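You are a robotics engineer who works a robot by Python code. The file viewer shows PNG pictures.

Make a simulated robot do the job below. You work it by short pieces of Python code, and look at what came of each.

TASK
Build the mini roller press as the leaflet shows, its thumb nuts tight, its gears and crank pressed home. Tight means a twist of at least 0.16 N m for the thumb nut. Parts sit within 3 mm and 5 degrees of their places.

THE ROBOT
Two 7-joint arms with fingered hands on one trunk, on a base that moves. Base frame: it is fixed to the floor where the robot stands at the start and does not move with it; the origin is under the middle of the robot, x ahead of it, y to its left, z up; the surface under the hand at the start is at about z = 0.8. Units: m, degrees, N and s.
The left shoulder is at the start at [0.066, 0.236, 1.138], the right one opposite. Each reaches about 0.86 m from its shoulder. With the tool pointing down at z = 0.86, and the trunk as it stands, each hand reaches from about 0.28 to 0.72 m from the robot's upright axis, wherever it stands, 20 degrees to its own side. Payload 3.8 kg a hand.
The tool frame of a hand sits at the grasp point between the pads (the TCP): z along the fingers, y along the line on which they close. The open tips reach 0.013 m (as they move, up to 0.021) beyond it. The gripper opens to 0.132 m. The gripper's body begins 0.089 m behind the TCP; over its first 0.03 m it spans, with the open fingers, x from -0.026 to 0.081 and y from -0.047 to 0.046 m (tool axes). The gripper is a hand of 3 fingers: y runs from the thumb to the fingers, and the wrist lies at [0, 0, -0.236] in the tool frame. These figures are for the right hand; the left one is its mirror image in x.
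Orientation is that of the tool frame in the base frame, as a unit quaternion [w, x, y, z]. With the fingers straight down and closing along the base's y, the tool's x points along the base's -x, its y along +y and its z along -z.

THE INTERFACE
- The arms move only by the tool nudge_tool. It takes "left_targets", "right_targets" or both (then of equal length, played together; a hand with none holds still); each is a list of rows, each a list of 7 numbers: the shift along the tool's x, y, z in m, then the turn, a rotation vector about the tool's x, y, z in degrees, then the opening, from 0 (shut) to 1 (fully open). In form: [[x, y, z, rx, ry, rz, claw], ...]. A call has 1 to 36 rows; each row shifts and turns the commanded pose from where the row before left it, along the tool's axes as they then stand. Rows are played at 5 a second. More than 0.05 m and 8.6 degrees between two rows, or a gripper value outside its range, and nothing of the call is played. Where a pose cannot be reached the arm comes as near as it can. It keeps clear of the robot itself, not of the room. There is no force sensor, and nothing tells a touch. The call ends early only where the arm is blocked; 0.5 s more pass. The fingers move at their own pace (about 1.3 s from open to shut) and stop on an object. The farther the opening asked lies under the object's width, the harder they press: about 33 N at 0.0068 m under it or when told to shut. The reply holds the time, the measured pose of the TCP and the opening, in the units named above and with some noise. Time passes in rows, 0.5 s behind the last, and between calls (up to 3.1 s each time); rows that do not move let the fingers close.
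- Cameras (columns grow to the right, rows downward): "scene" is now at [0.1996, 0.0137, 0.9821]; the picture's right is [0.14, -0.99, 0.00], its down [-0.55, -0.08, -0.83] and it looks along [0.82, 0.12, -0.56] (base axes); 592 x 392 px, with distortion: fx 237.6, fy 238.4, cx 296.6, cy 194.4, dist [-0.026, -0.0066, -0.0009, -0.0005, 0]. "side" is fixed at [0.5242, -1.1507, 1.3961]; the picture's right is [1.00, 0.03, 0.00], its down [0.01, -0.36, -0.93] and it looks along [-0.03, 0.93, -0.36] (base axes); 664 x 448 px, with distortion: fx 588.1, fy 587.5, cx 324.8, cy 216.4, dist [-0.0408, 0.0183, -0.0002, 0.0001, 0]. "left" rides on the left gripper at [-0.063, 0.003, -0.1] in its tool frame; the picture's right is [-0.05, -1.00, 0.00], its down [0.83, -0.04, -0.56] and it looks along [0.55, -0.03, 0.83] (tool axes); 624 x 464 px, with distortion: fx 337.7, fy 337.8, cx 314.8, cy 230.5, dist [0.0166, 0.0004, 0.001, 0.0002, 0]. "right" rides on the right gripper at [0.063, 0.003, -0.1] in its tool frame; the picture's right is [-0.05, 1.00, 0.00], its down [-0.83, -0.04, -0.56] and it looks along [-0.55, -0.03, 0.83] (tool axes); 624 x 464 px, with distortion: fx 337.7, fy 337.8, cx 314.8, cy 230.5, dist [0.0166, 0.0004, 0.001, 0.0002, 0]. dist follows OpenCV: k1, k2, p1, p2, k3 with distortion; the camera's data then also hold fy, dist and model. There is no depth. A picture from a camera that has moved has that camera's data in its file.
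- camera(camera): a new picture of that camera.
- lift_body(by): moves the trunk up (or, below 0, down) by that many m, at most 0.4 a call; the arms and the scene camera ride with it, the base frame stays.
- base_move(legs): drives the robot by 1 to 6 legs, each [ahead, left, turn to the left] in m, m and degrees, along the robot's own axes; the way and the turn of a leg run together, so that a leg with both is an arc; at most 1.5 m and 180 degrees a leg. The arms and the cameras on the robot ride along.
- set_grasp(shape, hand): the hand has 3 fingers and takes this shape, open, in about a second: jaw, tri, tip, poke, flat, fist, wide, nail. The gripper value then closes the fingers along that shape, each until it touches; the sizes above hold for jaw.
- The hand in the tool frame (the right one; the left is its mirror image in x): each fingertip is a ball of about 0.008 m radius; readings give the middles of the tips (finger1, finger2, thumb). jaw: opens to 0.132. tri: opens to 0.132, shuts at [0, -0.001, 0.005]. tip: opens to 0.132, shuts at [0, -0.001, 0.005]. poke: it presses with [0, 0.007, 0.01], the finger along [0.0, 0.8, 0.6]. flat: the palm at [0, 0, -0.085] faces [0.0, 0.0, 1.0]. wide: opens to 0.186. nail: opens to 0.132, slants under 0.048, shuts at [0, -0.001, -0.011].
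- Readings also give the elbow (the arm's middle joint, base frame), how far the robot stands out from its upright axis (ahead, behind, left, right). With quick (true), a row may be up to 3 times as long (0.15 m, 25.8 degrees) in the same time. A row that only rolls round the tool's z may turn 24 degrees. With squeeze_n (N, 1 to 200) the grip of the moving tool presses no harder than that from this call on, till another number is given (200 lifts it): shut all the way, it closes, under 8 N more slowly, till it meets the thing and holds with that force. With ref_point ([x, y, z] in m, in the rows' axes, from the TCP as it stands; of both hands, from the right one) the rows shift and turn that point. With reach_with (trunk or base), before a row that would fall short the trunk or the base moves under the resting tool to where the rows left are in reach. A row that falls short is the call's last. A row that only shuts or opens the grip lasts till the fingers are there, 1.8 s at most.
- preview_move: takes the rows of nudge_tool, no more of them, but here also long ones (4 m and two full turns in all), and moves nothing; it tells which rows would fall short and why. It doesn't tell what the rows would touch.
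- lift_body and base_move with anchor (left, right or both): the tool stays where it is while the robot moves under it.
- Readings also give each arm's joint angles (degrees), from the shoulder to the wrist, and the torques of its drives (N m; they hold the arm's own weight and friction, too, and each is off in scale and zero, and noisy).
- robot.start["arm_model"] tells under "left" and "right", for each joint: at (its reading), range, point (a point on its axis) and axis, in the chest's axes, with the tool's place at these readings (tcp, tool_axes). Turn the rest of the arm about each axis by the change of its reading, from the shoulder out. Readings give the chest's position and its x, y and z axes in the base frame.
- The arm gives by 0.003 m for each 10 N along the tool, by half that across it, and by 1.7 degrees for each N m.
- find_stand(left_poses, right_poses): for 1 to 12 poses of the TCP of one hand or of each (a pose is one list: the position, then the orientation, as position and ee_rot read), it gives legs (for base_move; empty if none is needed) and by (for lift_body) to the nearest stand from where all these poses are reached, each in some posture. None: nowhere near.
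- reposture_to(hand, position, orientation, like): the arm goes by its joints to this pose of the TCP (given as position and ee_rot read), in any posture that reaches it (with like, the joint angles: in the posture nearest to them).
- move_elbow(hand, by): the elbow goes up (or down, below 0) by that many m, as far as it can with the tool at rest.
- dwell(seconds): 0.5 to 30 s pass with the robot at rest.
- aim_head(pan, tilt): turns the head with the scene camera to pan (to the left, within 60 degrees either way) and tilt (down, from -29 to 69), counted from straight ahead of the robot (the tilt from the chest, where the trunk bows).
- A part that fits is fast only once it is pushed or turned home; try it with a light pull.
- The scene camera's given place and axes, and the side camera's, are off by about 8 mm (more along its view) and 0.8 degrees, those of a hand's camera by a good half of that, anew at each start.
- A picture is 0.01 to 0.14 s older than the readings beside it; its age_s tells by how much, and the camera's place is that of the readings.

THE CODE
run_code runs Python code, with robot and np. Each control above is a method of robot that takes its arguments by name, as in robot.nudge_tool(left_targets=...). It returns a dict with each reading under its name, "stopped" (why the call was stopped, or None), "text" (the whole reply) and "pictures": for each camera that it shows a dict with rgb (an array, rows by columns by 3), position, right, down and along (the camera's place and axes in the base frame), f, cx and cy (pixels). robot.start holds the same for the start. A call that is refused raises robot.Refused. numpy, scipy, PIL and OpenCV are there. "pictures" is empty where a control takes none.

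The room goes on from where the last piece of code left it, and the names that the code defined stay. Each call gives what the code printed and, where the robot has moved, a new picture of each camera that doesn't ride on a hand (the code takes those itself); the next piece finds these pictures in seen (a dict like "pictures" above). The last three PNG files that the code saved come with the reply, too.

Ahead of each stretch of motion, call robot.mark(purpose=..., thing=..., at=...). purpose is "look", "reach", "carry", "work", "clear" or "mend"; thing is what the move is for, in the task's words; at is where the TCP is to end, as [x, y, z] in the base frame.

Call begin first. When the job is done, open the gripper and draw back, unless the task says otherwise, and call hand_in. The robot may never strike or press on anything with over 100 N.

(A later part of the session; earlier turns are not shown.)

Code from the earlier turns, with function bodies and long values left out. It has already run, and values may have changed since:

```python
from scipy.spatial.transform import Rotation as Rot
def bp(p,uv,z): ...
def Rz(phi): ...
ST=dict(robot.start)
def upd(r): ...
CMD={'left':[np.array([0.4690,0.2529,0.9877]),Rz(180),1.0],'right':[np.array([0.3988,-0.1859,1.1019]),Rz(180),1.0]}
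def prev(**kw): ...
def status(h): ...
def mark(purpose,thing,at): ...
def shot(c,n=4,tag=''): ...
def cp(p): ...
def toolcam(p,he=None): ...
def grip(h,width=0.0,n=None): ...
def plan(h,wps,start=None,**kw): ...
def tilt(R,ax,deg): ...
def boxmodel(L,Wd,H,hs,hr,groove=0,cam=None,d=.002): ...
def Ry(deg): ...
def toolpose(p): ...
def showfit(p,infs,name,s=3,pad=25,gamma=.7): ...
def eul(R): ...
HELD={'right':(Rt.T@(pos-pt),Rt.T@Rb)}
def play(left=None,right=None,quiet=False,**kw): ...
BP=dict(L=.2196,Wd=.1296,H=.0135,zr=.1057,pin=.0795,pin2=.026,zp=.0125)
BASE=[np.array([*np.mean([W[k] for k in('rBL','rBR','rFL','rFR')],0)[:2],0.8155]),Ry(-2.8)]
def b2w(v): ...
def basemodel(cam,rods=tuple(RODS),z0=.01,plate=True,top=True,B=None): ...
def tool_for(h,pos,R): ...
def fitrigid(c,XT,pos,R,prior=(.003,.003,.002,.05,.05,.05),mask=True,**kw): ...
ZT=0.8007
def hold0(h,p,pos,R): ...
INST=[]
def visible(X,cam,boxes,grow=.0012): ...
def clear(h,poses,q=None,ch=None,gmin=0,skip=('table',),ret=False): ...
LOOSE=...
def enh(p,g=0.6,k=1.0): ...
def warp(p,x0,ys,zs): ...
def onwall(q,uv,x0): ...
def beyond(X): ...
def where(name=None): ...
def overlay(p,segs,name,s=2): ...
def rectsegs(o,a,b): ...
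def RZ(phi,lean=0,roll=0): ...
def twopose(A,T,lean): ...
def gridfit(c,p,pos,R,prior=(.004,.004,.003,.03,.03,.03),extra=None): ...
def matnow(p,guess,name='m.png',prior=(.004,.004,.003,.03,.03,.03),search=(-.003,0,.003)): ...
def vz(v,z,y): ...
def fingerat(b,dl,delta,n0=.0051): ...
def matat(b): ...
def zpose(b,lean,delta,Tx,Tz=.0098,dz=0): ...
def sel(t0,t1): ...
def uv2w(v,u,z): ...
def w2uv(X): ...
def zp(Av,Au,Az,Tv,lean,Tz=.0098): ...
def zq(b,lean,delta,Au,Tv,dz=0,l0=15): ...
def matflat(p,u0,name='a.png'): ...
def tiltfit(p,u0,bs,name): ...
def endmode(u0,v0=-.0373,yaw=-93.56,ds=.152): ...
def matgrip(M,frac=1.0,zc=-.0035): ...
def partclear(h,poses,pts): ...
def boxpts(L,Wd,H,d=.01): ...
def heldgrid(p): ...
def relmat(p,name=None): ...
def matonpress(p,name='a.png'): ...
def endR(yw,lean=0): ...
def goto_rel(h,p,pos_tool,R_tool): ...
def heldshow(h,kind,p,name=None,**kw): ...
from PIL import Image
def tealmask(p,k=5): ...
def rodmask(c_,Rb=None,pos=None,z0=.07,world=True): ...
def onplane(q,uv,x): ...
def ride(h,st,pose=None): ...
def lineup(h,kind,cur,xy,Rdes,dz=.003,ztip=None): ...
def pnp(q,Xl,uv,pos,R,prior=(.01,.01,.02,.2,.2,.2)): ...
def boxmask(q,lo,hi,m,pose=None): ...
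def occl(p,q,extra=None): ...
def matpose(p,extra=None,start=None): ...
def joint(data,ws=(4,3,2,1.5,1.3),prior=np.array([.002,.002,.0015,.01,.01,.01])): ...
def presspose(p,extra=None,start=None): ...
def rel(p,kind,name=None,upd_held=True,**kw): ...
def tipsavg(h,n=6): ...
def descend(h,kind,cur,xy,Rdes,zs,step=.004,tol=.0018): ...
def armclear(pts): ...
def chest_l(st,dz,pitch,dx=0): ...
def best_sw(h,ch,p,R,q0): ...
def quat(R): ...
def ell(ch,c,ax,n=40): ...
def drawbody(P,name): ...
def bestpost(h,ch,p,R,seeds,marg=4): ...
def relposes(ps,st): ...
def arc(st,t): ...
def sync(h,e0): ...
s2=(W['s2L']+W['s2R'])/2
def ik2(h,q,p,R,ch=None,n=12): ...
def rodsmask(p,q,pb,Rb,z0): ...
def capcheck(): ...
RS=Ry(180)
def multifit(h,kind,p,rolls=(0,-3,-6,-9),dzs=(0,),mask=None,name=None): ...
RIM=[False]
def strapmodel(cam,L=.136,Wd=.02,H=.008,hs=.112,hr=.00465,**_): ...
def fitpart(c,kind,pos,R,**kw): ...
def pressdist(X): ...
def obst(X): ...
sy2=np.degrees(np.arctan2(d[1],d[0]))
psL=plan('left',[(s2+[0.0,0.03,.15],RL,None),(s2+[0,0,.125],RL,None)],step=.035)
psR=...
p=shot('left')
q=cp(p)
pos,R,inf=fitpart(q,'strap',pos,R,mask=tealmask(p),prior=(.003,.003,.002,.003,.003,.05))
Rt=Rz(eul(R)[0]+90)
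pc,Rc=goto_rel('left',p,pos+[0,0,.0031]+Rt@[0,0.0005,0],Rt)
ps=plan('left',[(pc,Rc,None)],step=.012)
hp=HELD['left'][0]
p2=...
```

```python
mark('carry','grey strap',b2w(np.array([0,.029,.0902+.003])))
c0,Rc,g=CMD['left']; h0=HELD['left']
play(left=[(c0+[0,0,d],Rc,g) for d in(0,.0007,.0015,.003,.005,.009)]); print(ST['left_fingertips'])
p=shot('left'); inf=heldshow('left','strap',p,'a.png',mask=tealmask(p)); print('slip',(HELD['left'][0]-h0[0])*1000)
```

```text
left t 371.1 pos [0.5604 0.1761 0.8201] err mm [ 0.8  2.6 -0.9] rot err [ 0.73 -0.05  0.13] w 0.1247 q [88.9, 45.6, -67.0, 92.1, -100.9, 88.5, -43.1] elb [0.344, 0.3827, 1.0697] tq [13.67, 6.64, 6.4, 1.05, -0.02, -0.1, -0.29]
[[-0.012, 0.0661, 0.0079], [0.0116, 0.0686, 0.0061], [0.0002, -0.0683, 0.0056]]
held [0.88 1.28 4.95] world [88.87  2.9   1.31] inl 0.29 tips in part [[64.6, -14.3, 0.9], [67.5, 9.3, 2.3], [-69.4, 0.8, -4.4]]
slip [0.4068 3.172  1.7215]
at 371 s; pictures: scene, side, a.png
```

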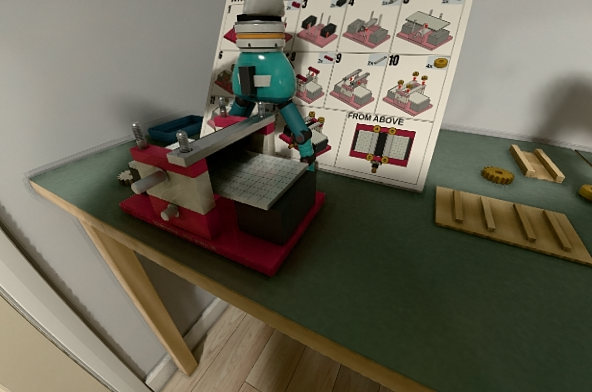

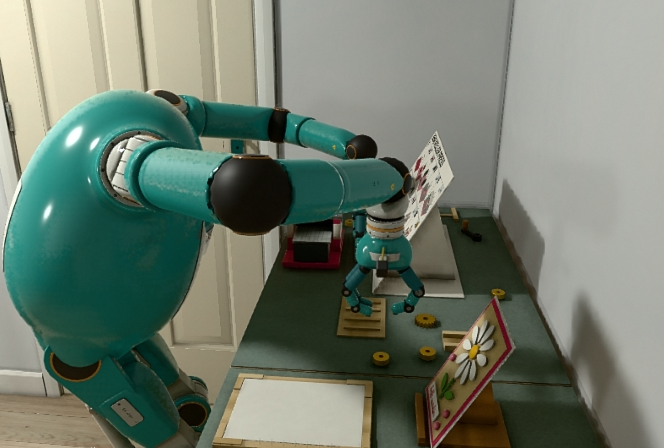

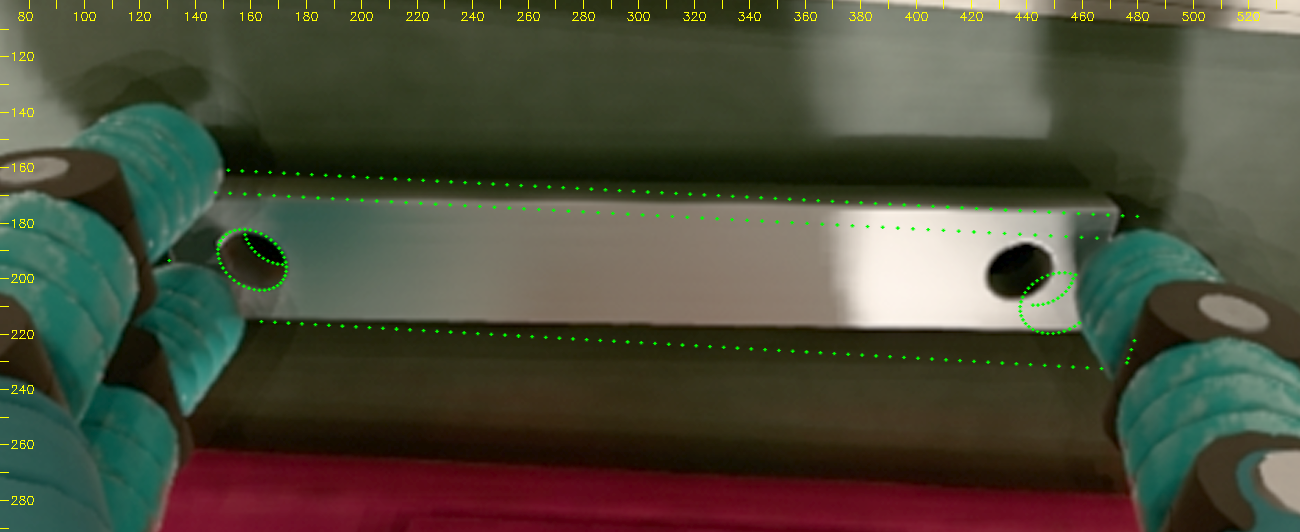

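```python
p=shot('left'); c=toolcam(p); res=[]
for pit in(-2,-3.5,-5):
    for dy in(0,.003):
        pos_,R_,inf=fitpart(c,'strap',h0[0]+[0,.003+dy-.002,.005],tilt(h0[1],'y',pit),mask=tealmask(p)); res.append((inf['inl'],pos_,R_,inf))
b=max(res,key=lambda t:t[0]); HELD['left']=(b[1],b[2]); heldshow('left','strap',p,'a.png',mask=tealmask(p))
pt_,Rt_=toolpose(p); hp,hR=HELD['left']; print('ends z',[(pt_+Rt_@(hp+hR@[s*.068,0,0])).round(4) for s in(-1,1)]); print('tips',(pt_+np.array(ST['left_fingertips'])@Rt_.T).round(4))
Image.fromarray(p['rgb']).resize((1248,928),Image.LANCZOS).save('b.png')
```

```text
held [ 2.55  2.88 12.54] world [89.6  -0.43  1.5 ] inl 0.85 tips in part [[62.7, -16.6, 4.8], [66.0, 6.9, 6.0], [-71.2, 0.3, 7.2]]
ends z [array([0.5558, 0.1093, 0.8076]), array([0.5568, 0.2453, 0.8086])]
tips [[0.5735 0.2399 0.813 ]
 [0.55   0.2433 0.8148]
 [0.5557 0.1061 0.8148]]
at 371 s; pictures: a.png, b.png
```

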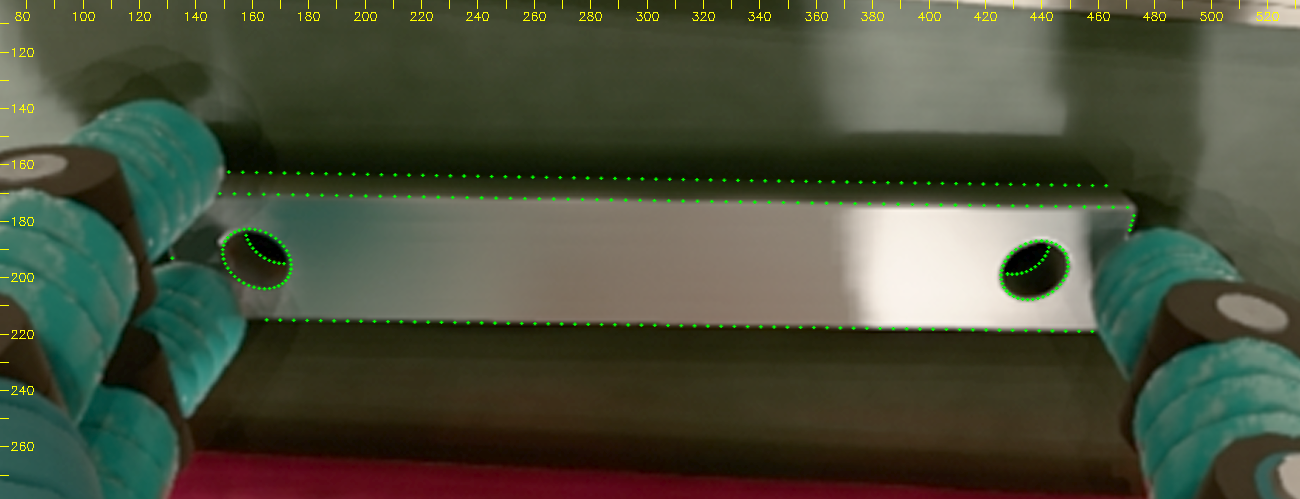

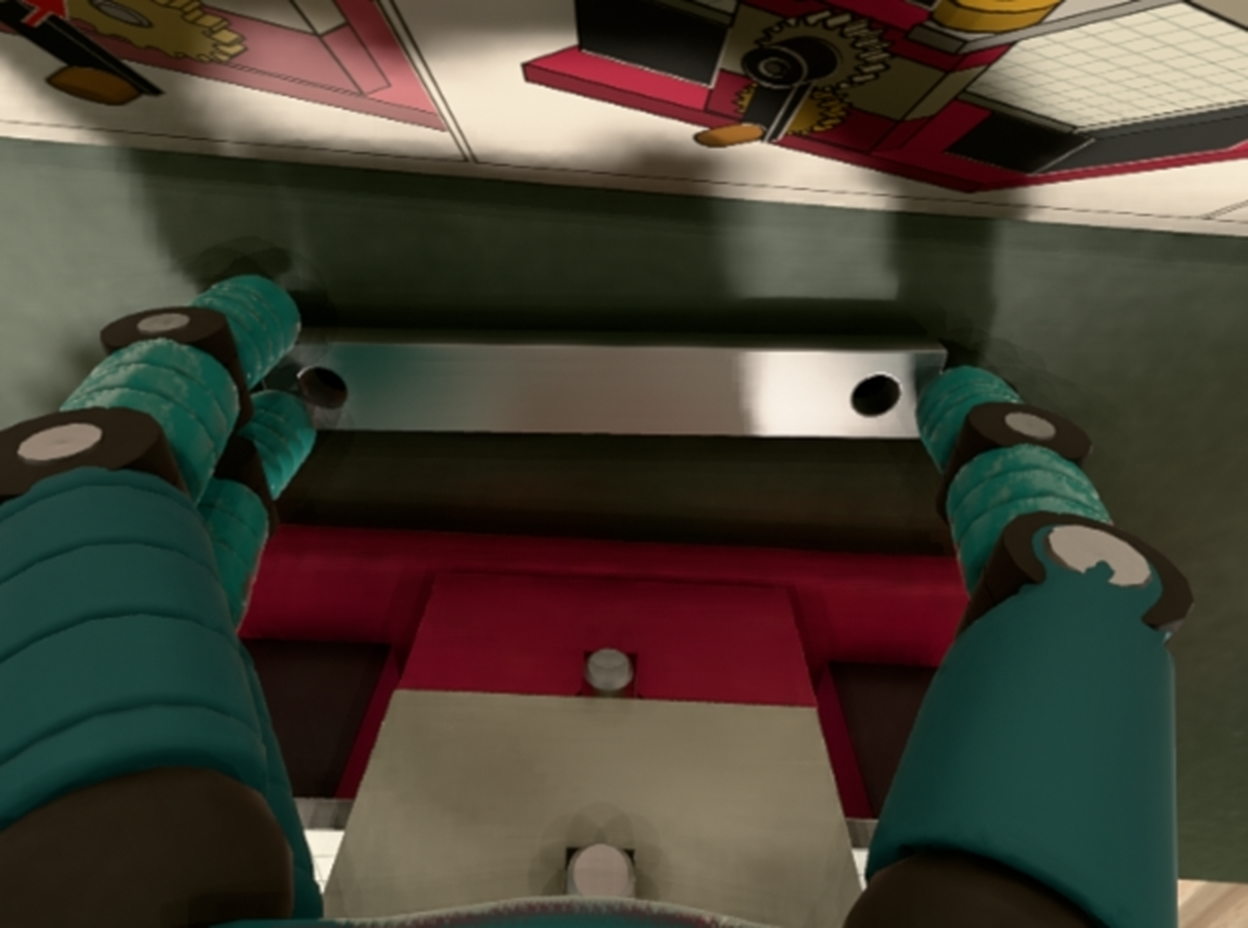

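```python
pos=pt_+Rt_@hp; pos[2]=.8085; yw=eul(Rt_@hR)[0]
s=shot('scene',8); qs=cp(s)
RESTC=bp(qs,np.array([[437,191],[433,233],[590,267]],float),ZT+.004); print(RESTC)
def cage(c,y,z=.8143): Rt=Rz(y+90); return np.array([c[0],c[1],z])+Rt@[0,.0005,0],Rt
A=cage(pos,yw); B_=cage((.5505,.10),87); C=cage((.540,.05),81); D=cage((.527,.02),76)
ps=plan('left',[(B_[0],B_[1]),(C[0],C[1]),(D[0],D[1])],start=(*A,1.02),step=.012,blend=.03)
o=clear('left',ps,gmin=1.02,ret=True)
keep=HELD['left']; HELD['left']=(np.array([0,-.0005,.0058]),A[1].T@Ry(yw)); partclear('left',ps,boxpts(.136,.02,.008)); HELD['left']=keep
# nail pinch there: knuckles 0.07 out, 0.04 up
for sgn in(1,-1):
    Rn=Rz(76); c=np.array([.527,.02,.798]); K=np.array([[x,sgn*y,z] for x in((-.013,.013) if sgn>0 else(0,)) for y,z in((.023,-.011),(.046,-.016),(.062,-.047))]); X=c+K@Rn.T
    print(sgn,{k:round((v-.011).min()*1000) for k,v in obst(X).items() if k in('leaflet','press','lplate')})
clear('left',[(np.array([.527,.02,.798]),Rz(76),.23)],o[-1][0])
overlay(s,[(D[0]+Ry(76)@[a,b,-.006],D[0]+Ry(76)@[c_,d_,-.006]) for a,b,c_,d_ in((-.068,-.01,.068,-.01),(-.068,.01,.068,.01),(-.068,-.01,-.068,.01))],'a.png')
```

```text
[[ 0.5928 -0.071   0.8047]
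 [ 0.4976 -0.0625  0.8047]
 [ 0.504  -0.2076  0.8047]]
left n 16 ikerr 0.0002 q end [  93.   27.  -71.   93. -104.   90.  -36.] elbow [0.391 0.287 1.057] {'hand-leaflet': (18, 0), 'hand-rods': (3, 2), 'hand-lplate': (24, 4), 'hand-press': (9, 6)}
  part {'leaflet': (30, 0), 'table': (0, 5), 'rods': (35, 7), 'lplate': (30, 0), 'press': (18, 14)}
1 {'leaflet': 6, 'lplate': 8, 'press': 47}
-1 {'leaflet': 74, 'lplate': 76, 'press': 25}
left n 1 ikerr 0.0000 q end [  96.   28.  -78.   92. -101.   84. -125.] elbow [0.395 0.286 1.072] {'hand-leaflet': (13, 0), 'hand-lplate': (15, 0), 'hand-press': (27, 0)}
at 371 s; pictures: a.png
```

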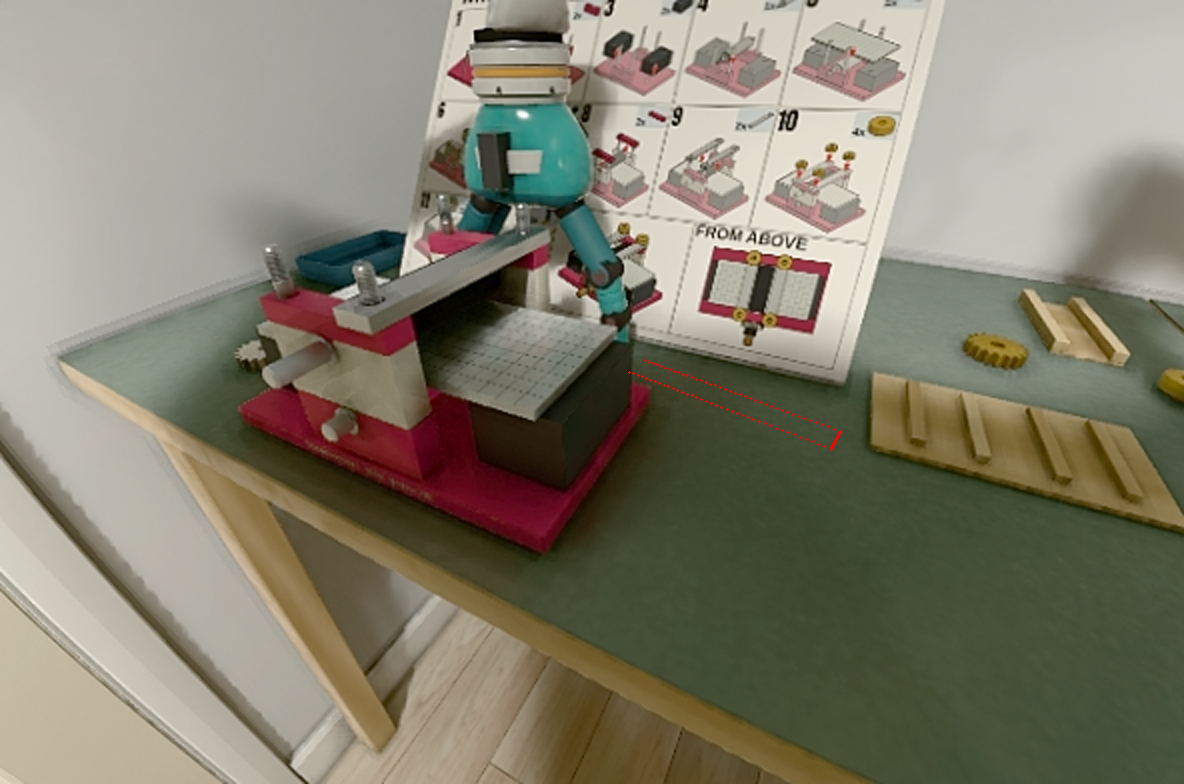

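```python
LOOSE['rest']=((0.548,-0.139),-5,(0.096,0.147,0.008))
A=cage(pos,yw); B_=cage((.5555,.115),87); C=cage((.541,.062),81); D=cage((.521,.035),74)
mark('mend','grey strap',D[0])
pc,Rc=goto_rel('left',p,*A); off=pc-A[0]; dRc=Rc@A[1].T; print(off)
c0,R0,_=CMD['left']
play(left=[(c0,R0,.146/.186),(c0,R0,.146/.186)]+[(a,b,.146/.186) for a,b,_ in plan('left',[(pc,Rc)],step=.004)],quiet=True,squeeze_n=7)
play(left=[(pc,Rc,.131/.186)]*2,quiet=True); print(ST['left_width'],ST['left_fingertips'])
p=shot('left'); hold0('left',p,pos,Ry(yw)); heldshow('left','strap',p,'a.png',mask=tealmask(p))
ps=plan('left',[(X[0]+off,dRc@X[1]) for X in(B_,C,D)],step=.012,blend=.03)
clear('left',ps,gmin=1.02); partclear('left',ps,boxpts(.136,.02,.008))
```

```text
[ 0.0008 -0.0008  0.0004]
0.1297 [[-0.0117, 0.0733, 0.0043], [0.0115, 0.0735, 0.0051], [-0.0004, -0.0756, 0.0034]]
held [-0.42 -0.96  6.31] world [89.73 -0.32  1.28] inl 0.79 tips in part [[74.2, -11.5, 1.2], [74.5, 11.7, -0.2], [-74.6, 0.4, 4.0]]
left n 15 ikerr 0.0002 q end [  92.   30.  -71.   96. -103.   89.  -38.] elbow [0.385 0.304 1.057] {'hand-leaflet': (16, 4), 'hand-rods': (5, 2), 'hand-lplate': (20, 4), 'hand-rest': (15, 14), 'hand-press': (10, 14)}
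  part {'leaflet': (28, 2), 'table': (-1, 14), 'rods': (36, 9), 'lplate': (28, 0), 'rest': (28, 14), 'press': (11, 14)}
at 379 s; pictures: scene, side, a.png
```

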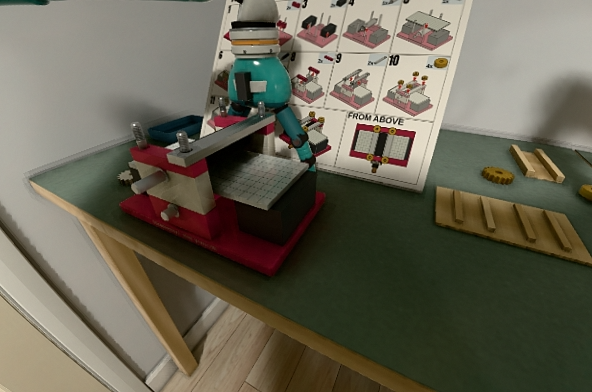

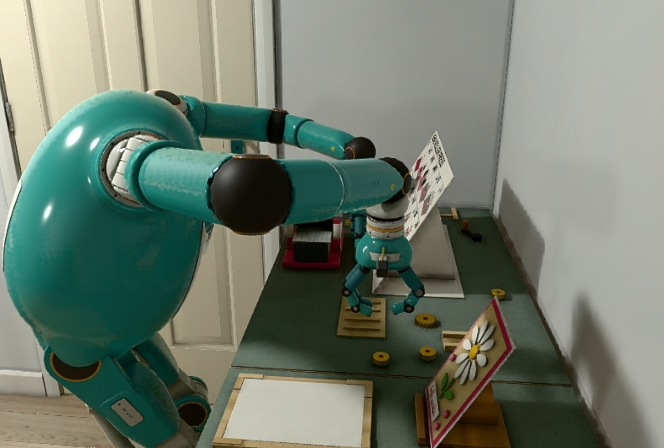

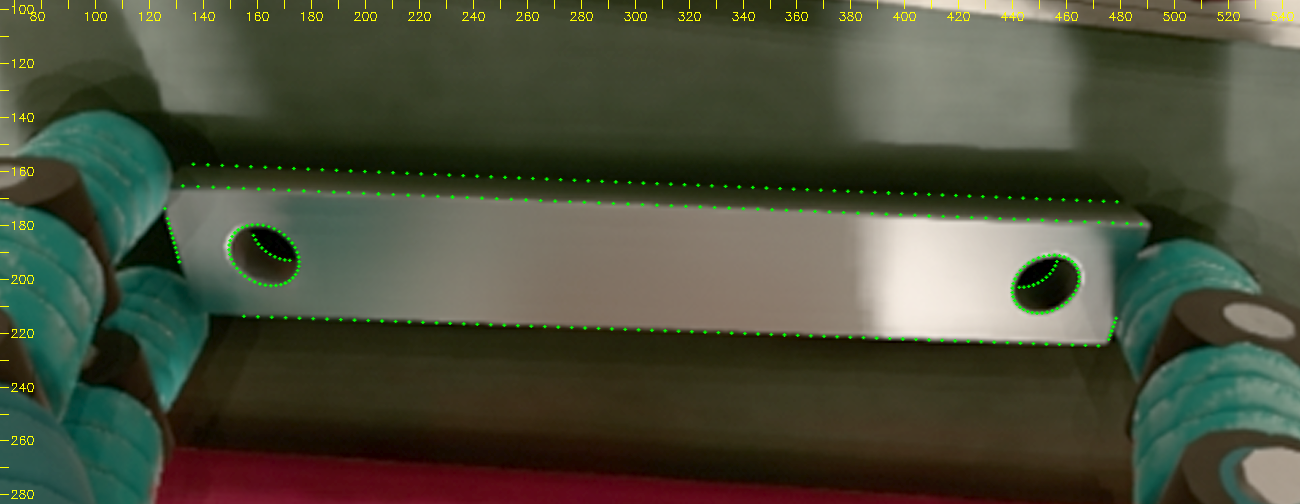

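```python
B0=cage((.5585,.155),88); B_=cage((.557,.11),86.5)
ps=plan('left',[(X[0]+off+[0,0,-.0005],dRc@X[1]) for X in(B0,B_,C,D)],step=.012,blend=.02)
clear('left',ps,gmin=1.02)
play(left=ps)
p=shot('left'); heldshow('left','strap',p,'a.png',mask=tealmask(p))
pt_,Rt_=toolpose(p); hp,hR=HELD['left']; print(pt_+Rt_@hp,eul(Rt_@hR))
```

```text
left n 15 ikerr 0.0002 q end [  92.   30.  -71.   96. -104.   89.  -38.] elbow [0.385 0.304 1.056] {'hand-leaflet': (13, 4), 'hand-rods': (7, 3), 'hand-lplate': (16, 4), 'hand-rest': (15, 14), 'hand-press': (10, 14)}
left t 382.4 pos [0.5236 0.0368 0.8118] err mm [ 1.6  2.1 -2.4] rot err [ 0.65 -0.41  0.17] w 0.1295 q [92.3, 30.3, -71.0, 95.8, -104.1, 89.5, -37.4] elb [0.3851, 0.3045, 1.0573] tq [13.93, 4.07, 5.8, 1.79, 0.18, -0.25, -0.36]
held [-0.6   0.04  4.1 ] world [74.67 -0.2   1.64] inl 0.82 tips in part [[73.7, -11.6, -0.0], [75.0, 11.8, -0.5], [-75.6, 1.0, 1.1]]
[0.5227 0.036  0.8074] [74.67 -0.2   1.64]
at 382 s; pictures: scene, side, a.png
```

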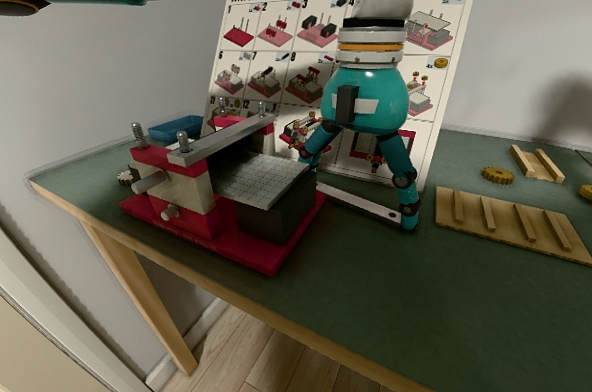

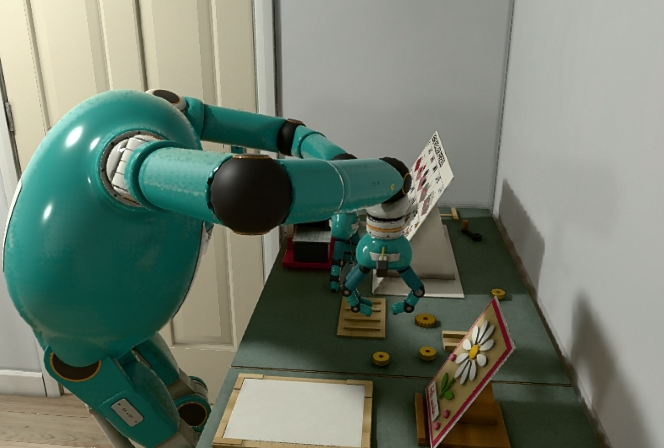

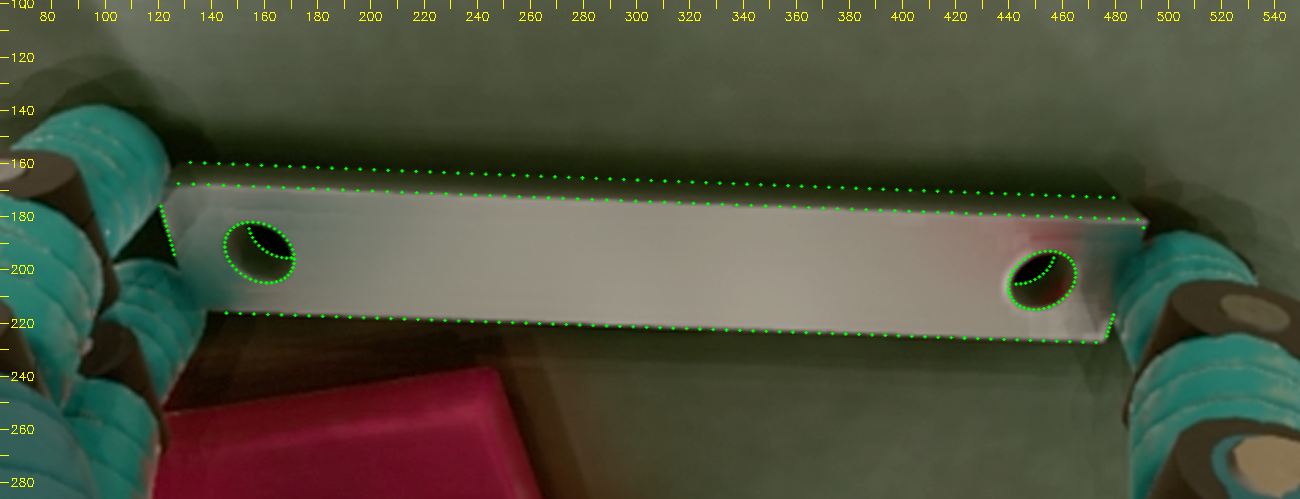

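```python
pos=pt_+Rt_@hp; yw=eul(Rt_@hR)[0]; R=Ry(yw); pos[2]=.8085
c0,R0,_=CMD['left']; g=.144/.186
mark('reach','grey strap',[pos[0],pos[1],.798])
play(left=[(c0,R0,g)]+[(a,b,g) for a,b,_ in plan('left',[(c0+[0,0,.04],None)],step=.015)],quiet=True,squeeze_n=20)
r=upd(robot.set_grasp(shape='nail',hand='left')); CMD['left'][2]=1.0
Rt=Rz(yw); pc,Rc=goto_rel('left',p,pos+[0,0,.03]+Rt@[0,0.0005,0],Rt) if 0 else (pos+[-.0005,-.001,.032],Rot.from_rotvec(np.radians([-.5,.2,-.1])).as_matrix()@Rt)
ps=plan('left',[(pc,Rc)],step=.02,astep=8.4); ps=[(a,b,.031/.132) for a,b,_ in ps]
clear('left',ps,gmin=.6)
play(left=ps); print(ST['left_fingertips'])
p=shot('left'); q=cp(p)
pos,R,inf=fitpart(q,'strap',pos,R,mask=tealmask(p),prior=(.003,.003,.002,.003,.003,.05)); print(pos,eul(R),inf['inl']); showfit(q,[inf],'a.png',2,pad=300)
```

```text
left n 13 ikerr 0.0001 q end [  98.   32.  -73.   97.  -98.   88. -126.] elbow [0.391 0.305 1.089] {'hand-leaflet': (23, 12), 'hand-rods': (43, 0), 'hand-lplate': (29, 12), 'hand-press': (12, 12)}
left t 388.8 pos [0.5215 0.0349 0.8367] err mm [-0.7 -0.1 -3.8] rot err [ 0.59 -0.13 -0.01] w 0.0324 q [98.1, 31.9, -74.1, 96.5, -98.1, 87.9, -125.7] elb [0.3923, 0.3015, 1.0871] tq [15.69, 4.85, 7.13, 0.91, 0.08, 0.06, -0.24]
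[[-0.012, 0.0243, -0.0109], [0.0123, 0.0233, -0.0113], [-0.0005, -0.0242, -0.012]]
[0.5224 0.035  0.8078] [74.69  0.13 -0.  ] 0.6809338521400778
at 389 s; pictures: scene, side, a.png
```

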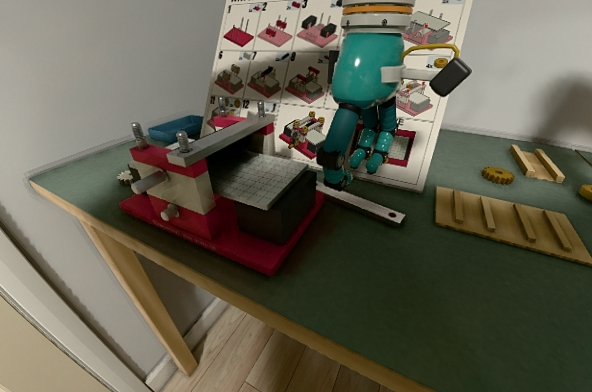

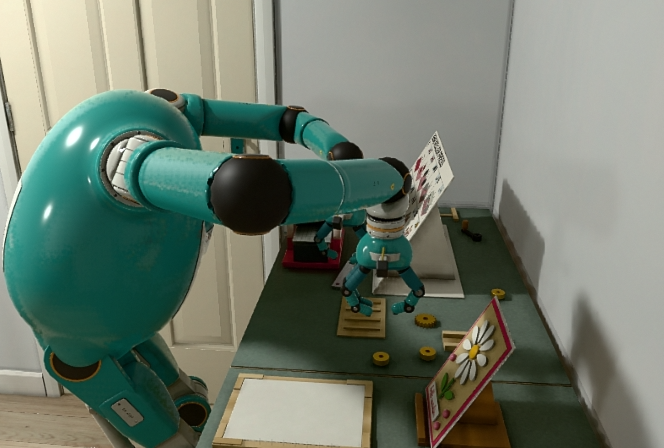

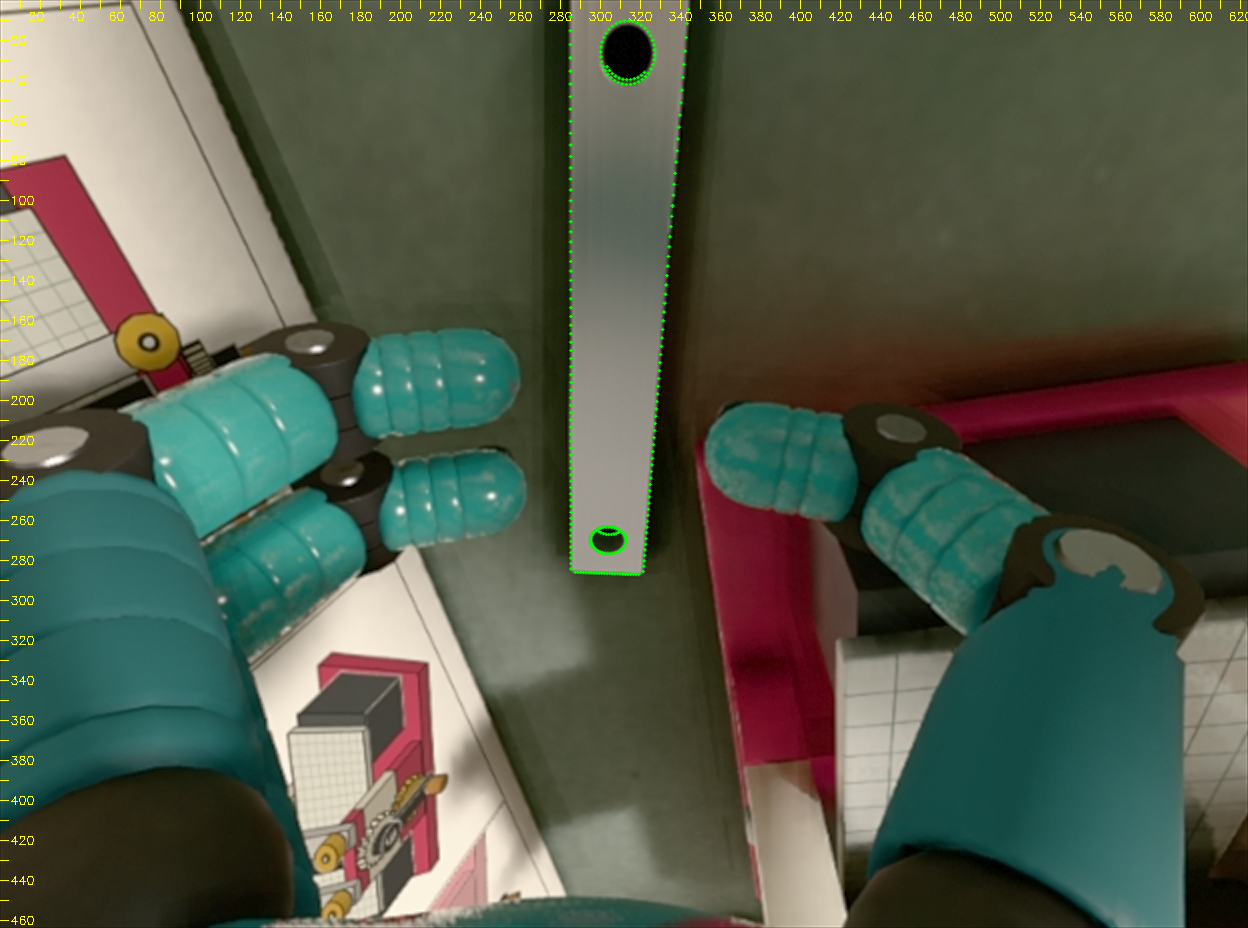

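```python
Rt=tilt(Rz(eul(R)[0]),'x',-1.8); pc,Rc=goto_rel('left',p,pos-Rt@[0,-.0008,-.0118],Rt)
play(left=plan('left',[(pc,Rc)],step=.009))
p2=shot('left'); hold0('left',p2,pos,R); heldshow('left','strap',p2,'a.png',mask=tealmask(p2))
```

```text
left t 390.5 pos [0.5243 0.0356 0.7982] err mm [ 0.7  0.7 -1.4] rot err [ 0.82 -0.   -0.16] w 0.0326 q [94.7, 31.1, -76.9, 95.9, -103.3, 83.7, -125.6] elb [0.3884, 0.305, 1.0708] tq [14.08, 4.33, 6.27, 0.69, -0.33, -0.14, -0.31]
held [ -0.83  -0.81 -11.85] world [74.74  0.62  0.22] inl 0.88 tips in part [[-11.2, -25.1, -0.3], [13.0, -24.2, 0.5], [0.4, 23.4, -0.6]]
at 390 s; pictures: scene, side, a.png
```

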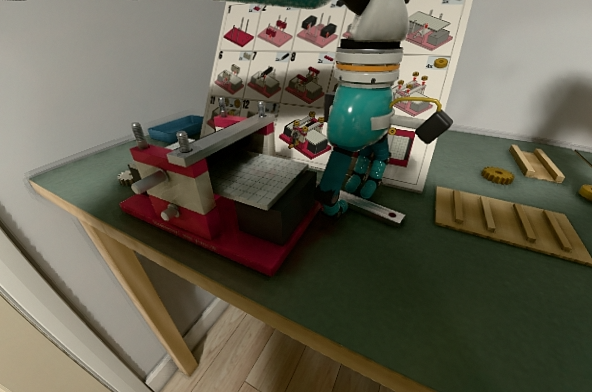

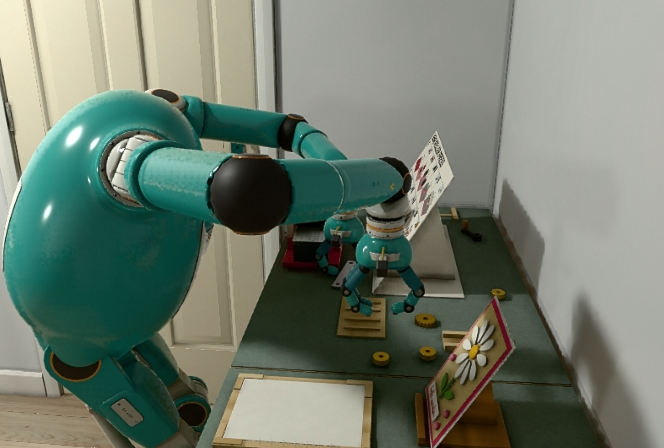

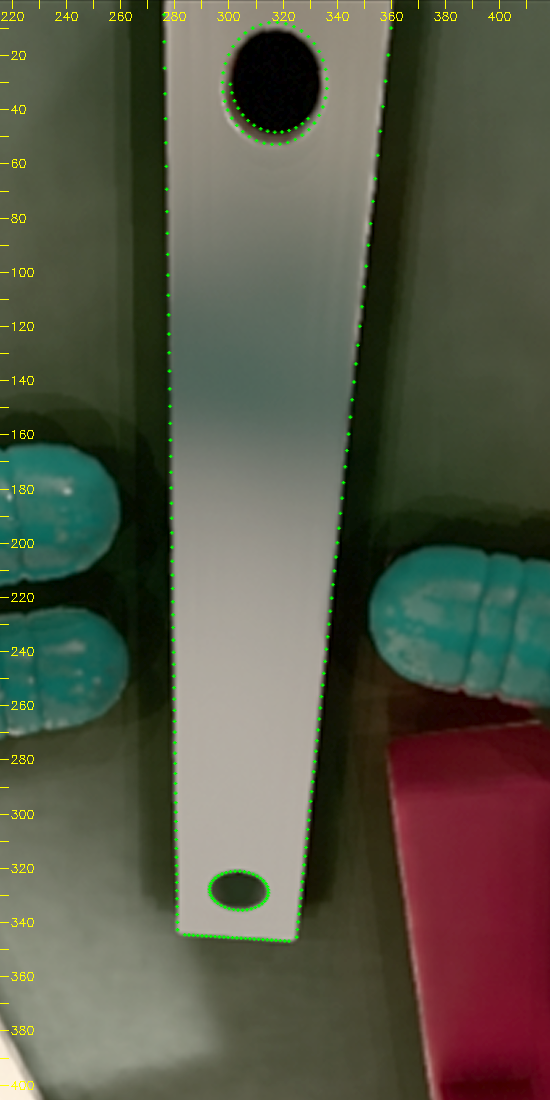

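```python
grip('left',0,18)
p2=shot('left'); heldshow('left','strap',p2,'b.png',mask=tealmask(p2)); h0=HELD['left']
mark('carry','grey strap',b2w(np.array([0,.029,.0902-.011])))
c0,Rc,g=CMD['left']
play(left=[(c0+[0,0,d],Rc,g) for d in(.0003,.0006,.001,.0014,.002,.003,.005,.009)]); print(ST['left_fingertips'])
p=shot('left'); inf=heldshow('left','strap',p,'a.png',mask=tealmask(p)); print('slip',(HELD['left'][0]-h0[0])*1000)
```

```text
width 0.015 tips [[-0.0115, 0.0137, -0.0117], [0.012, 0.0131, -0.0126], [0.0002, -0.0185, -0.0135]]
held [ -0.99  -2.15 -12.64] world [75.11  0.55 -0.79] inl 0.84 tips in part [[-10.6, -15.8, -0.9], [12.8, -15.4, 0.4], [1.3, 16.4, 0.6]]
left t 394.1 pos [0.5239 0.0356 0.8062] err mm [ 0.3  0.7 -2.4] rot err [ 0.73 -0.07 -0.16] w 0.0136 q [95.4, 31.6, -76.4, 96.7, -102.7, 84.3, -125.3] elb [0.3836, 0.3055, 1.072] tq [16.36, 4.69, 7.95, 0.98, 0.03, 0.15, -0.24]
[[-0.0116, 0.0128, -0.0114], [0.0124, 0.0129, -0.0113], [0.0001, -0.0172, -0.0122]]
held [ -0.98  -2.34 -11.44] world [74.88  1.58 -2.34] inl 0.83 tips in part [[-10.7, -15.1, -0.5], [13.3, -15.3, 0.1], [1.1, 14.8, 0.9]]
slip [ 0.0147 -0.1894  1.2014]
at 394 s; pictures: scene, side, b.png, a.png
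```

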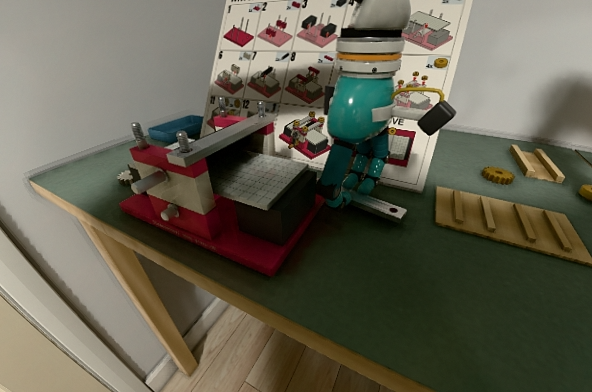

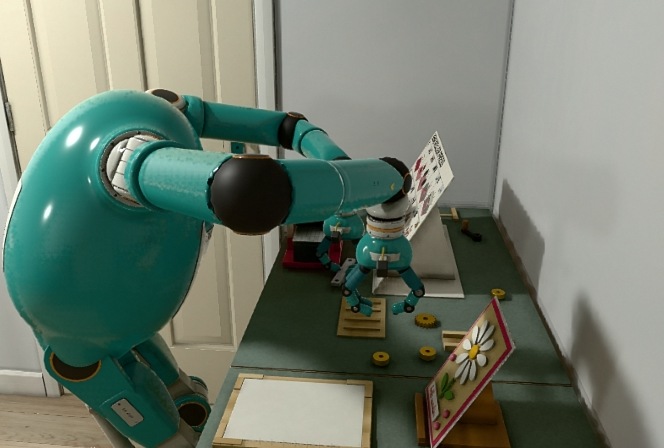

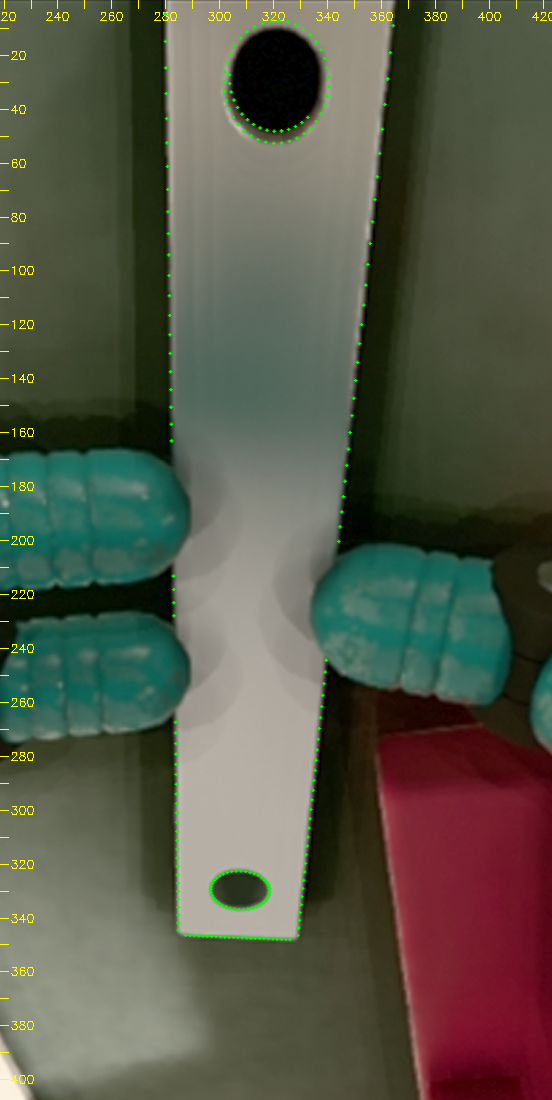

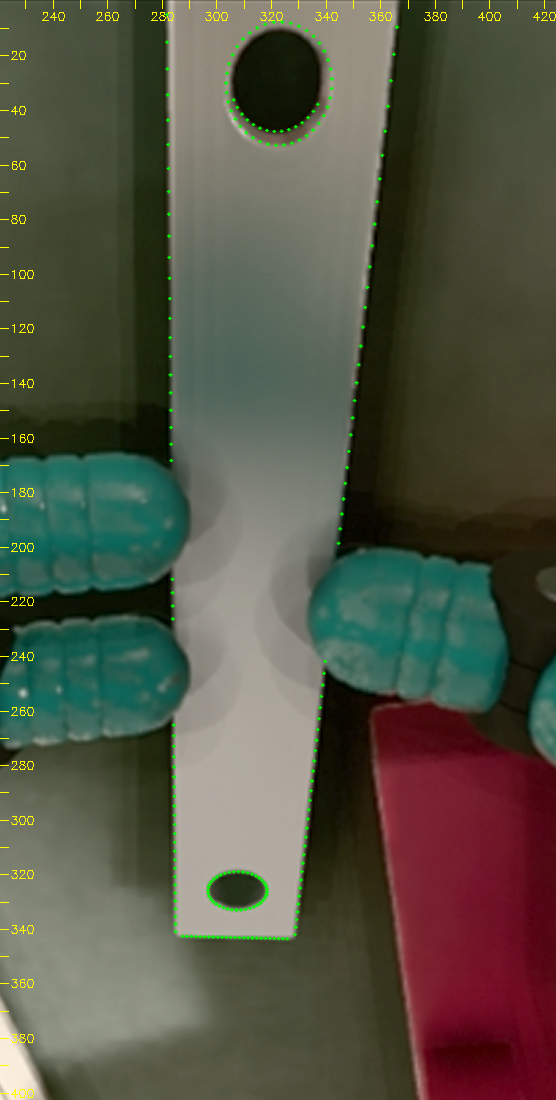

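```python
top=b2w(np.array([0,.029,BP['zr']+0.008+0.009]))
pt,Rt=tool_for('left',top,BASE[1]@RS); err=np.array([.0005,.0007,-.0022]); Rt=Rot.from_rotvec(np.radians([-.7,.1,.1])).as_matrix()@Rt
c0=CMD['left'][0].copy()
ps=plan('left',[(c0+[0.002,0,.06],None,None),((0.515,0.055,0.935),Rz(85),None),(pt-err+[0.003,-.02,.012],Rt,None),(pt-err,Rt,None)],step=.03,astep=7.5,blend=.03)
clear('left',ps,gmin=.3); partclear('left',ps,boxpts(.136,.02,.008)); r=prev(left=ps)
```

```text
left n 20 ikerr 0.0002 q end [ 96.  67. -64. 119. -83.  92. -34.] elbow [0.276 0.452 1.153] {'hand-leaflet': (25, 0), 'hand-rods': (0, 10), 'hand-lplate': (29, 0), 'hand-press': (11, 0), 'arm-leftwall': (32, 19)}
  part {'table': (22, 0), 'rods': (7, 19), 'rest': (35, 0), 'press': (13, 0)}
every row is in reach
at 394 s; pictures: scene, side
```

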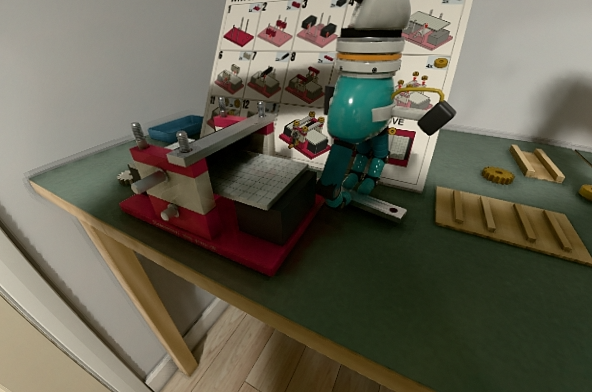

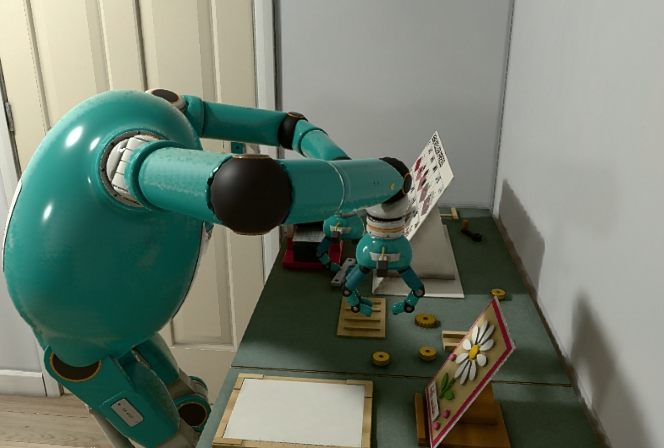

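```python
ps=plan('left',[(c0+[0.002,0,.06],None,None),((0.515,0.055,0.94),Rz(85),None),(pt-err+[0.003,-.02,.015],Rt,None),(pt-err,Rt,None)],step=.03,astep=7.5,blend=.03)
play(left=ps); p=shot('left'); multifit('left','strap',p,rolls=(0,-4,-8)); cur=rel(p,'strap','a.png')
```

```text
left t 398.5 pos [0.4493 0.2084 0.9281] err mm [ 0.2 -0.6 -1.1] rot err [ 0.36 -0.49  0.25] w 0.0123 q [95.1, 67.0, -64.0, 119.6, -84.3, 92.2, -33.7] elb [0.2771, 0.4502, 1.1482] tq [12.76, 5.65, 7.05, 0.18, -0.11, 0.0, -0.25]
0 0 [-0.75 -3.77 -7.32] [ -0.09  -1.16 -12.52] 0.81
-4 0 [-0.75 -3.77 -7.33] [ -0.1   -1.16 -12.47] 0.82
-8 0 [-0.72 -3.71 -7.75] [  0.02  -0.72 -11.68] 0.73
held [-0.75 -3.79 -7.06] [ -0.07  -1.37 -12.06] inl 0.76
base [0.4494 0.1776 0.8164] [-2.94 -0.34 -0.06] med 0.21 n 186 | part top [ -0.89  27.   117.77] bottom [ -1.33  28.56 109.94] [-179.88   -3.22  -11.31]
at 398 s; pictures: scene, side, a.png
```

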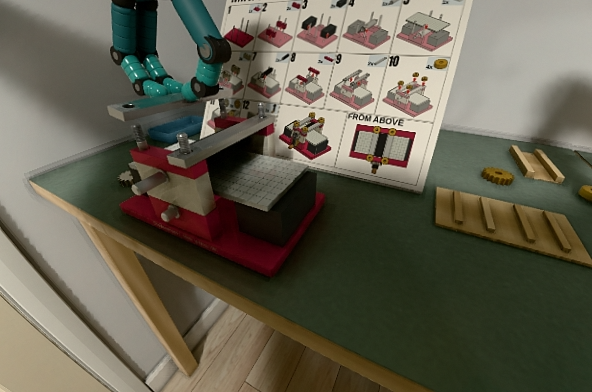

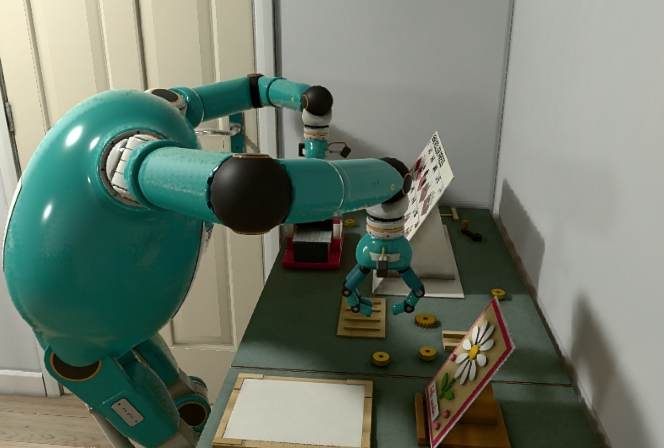

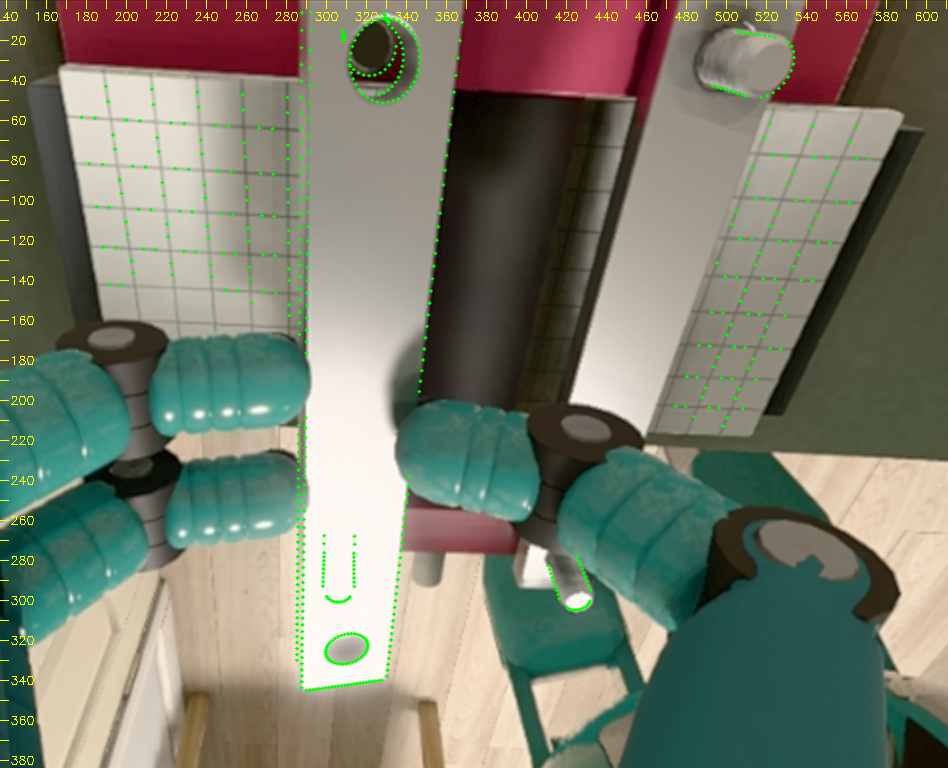

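```python
def scenepose(s,extra=None):
    """press pose as the head camera sees it: plate, rods and the parts' edges"""
    q=cp(s); cam=BASE[1].T@(q['position']-BASE[0]); X,T=basemodel(cam); S=[(X,T)]
    for lo,hi in INST:
        if hi[1]-lo[1]<.035 and hi[0]-lo[0]<.1: continue
        c=(lo+hi)/2; Xb,Tb=boxmodel(hi[0]-lo[0],hi[1]-lo[1],hi[2]-lo[2],0,0,cam=cam-[c[0],c[1],hi[2]],d=.004); S.append((Xb+[c[0],c[1],hi[2]],Tb))
    X=np.vstack([a for a,b in S]); T=np.vstack([b for a,b in S]); ok=visible(X,cam,INST,grow=-.0008)
    m=tealmask(s) if extra is None else extra
    pos,R,inf=fitrigid(q,(X[ok],T[ok]),*BASE,prior=(.004,.004,.004,.01,.01,.01),ws=(4,3,2,1.3),mask=m); return q,pos,R,inf
s=shot('scene',8); qs,ps_,Rs_,inf=scenepose(s); print(ps_,eul(Rs_),inf['inl'],inf['n'])
a,Ra=cur[0],cur[1]
pos,R,i2=fitrigid(qs,boxmodel(.136,.02,.008,.112,.00465,cam=(Rs_@Ra).T@(qs['position']-ps_-Rs_@a)),ps_+Rs_@a,Rs_@Ra,prior=(.0005,.0005,.002,.02,.04,.003),mask=tealmask(s),ws=(4,3,2,1.3))
print('scene says',np.round(Rs_.T@(pos-ps_)*1000,2),eul(Rs_.T@R),i2['inl'],i2['sd'])
showfit(qs,[inf,i2],'a.png',5,pad=10)
```

```text
[0.4507 0.1797 0.8162] [-2.72  0.21  0.05] 0.7750533049040512 938
scene says [ -1.18  27.21 119.21] [-179.96   -2.16  -10.24] 0.5490196078431373 [0.0003 0.0004 0.0002 0.0137 0.0024 0.0029]
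at 398 s; pictures: a.png
```

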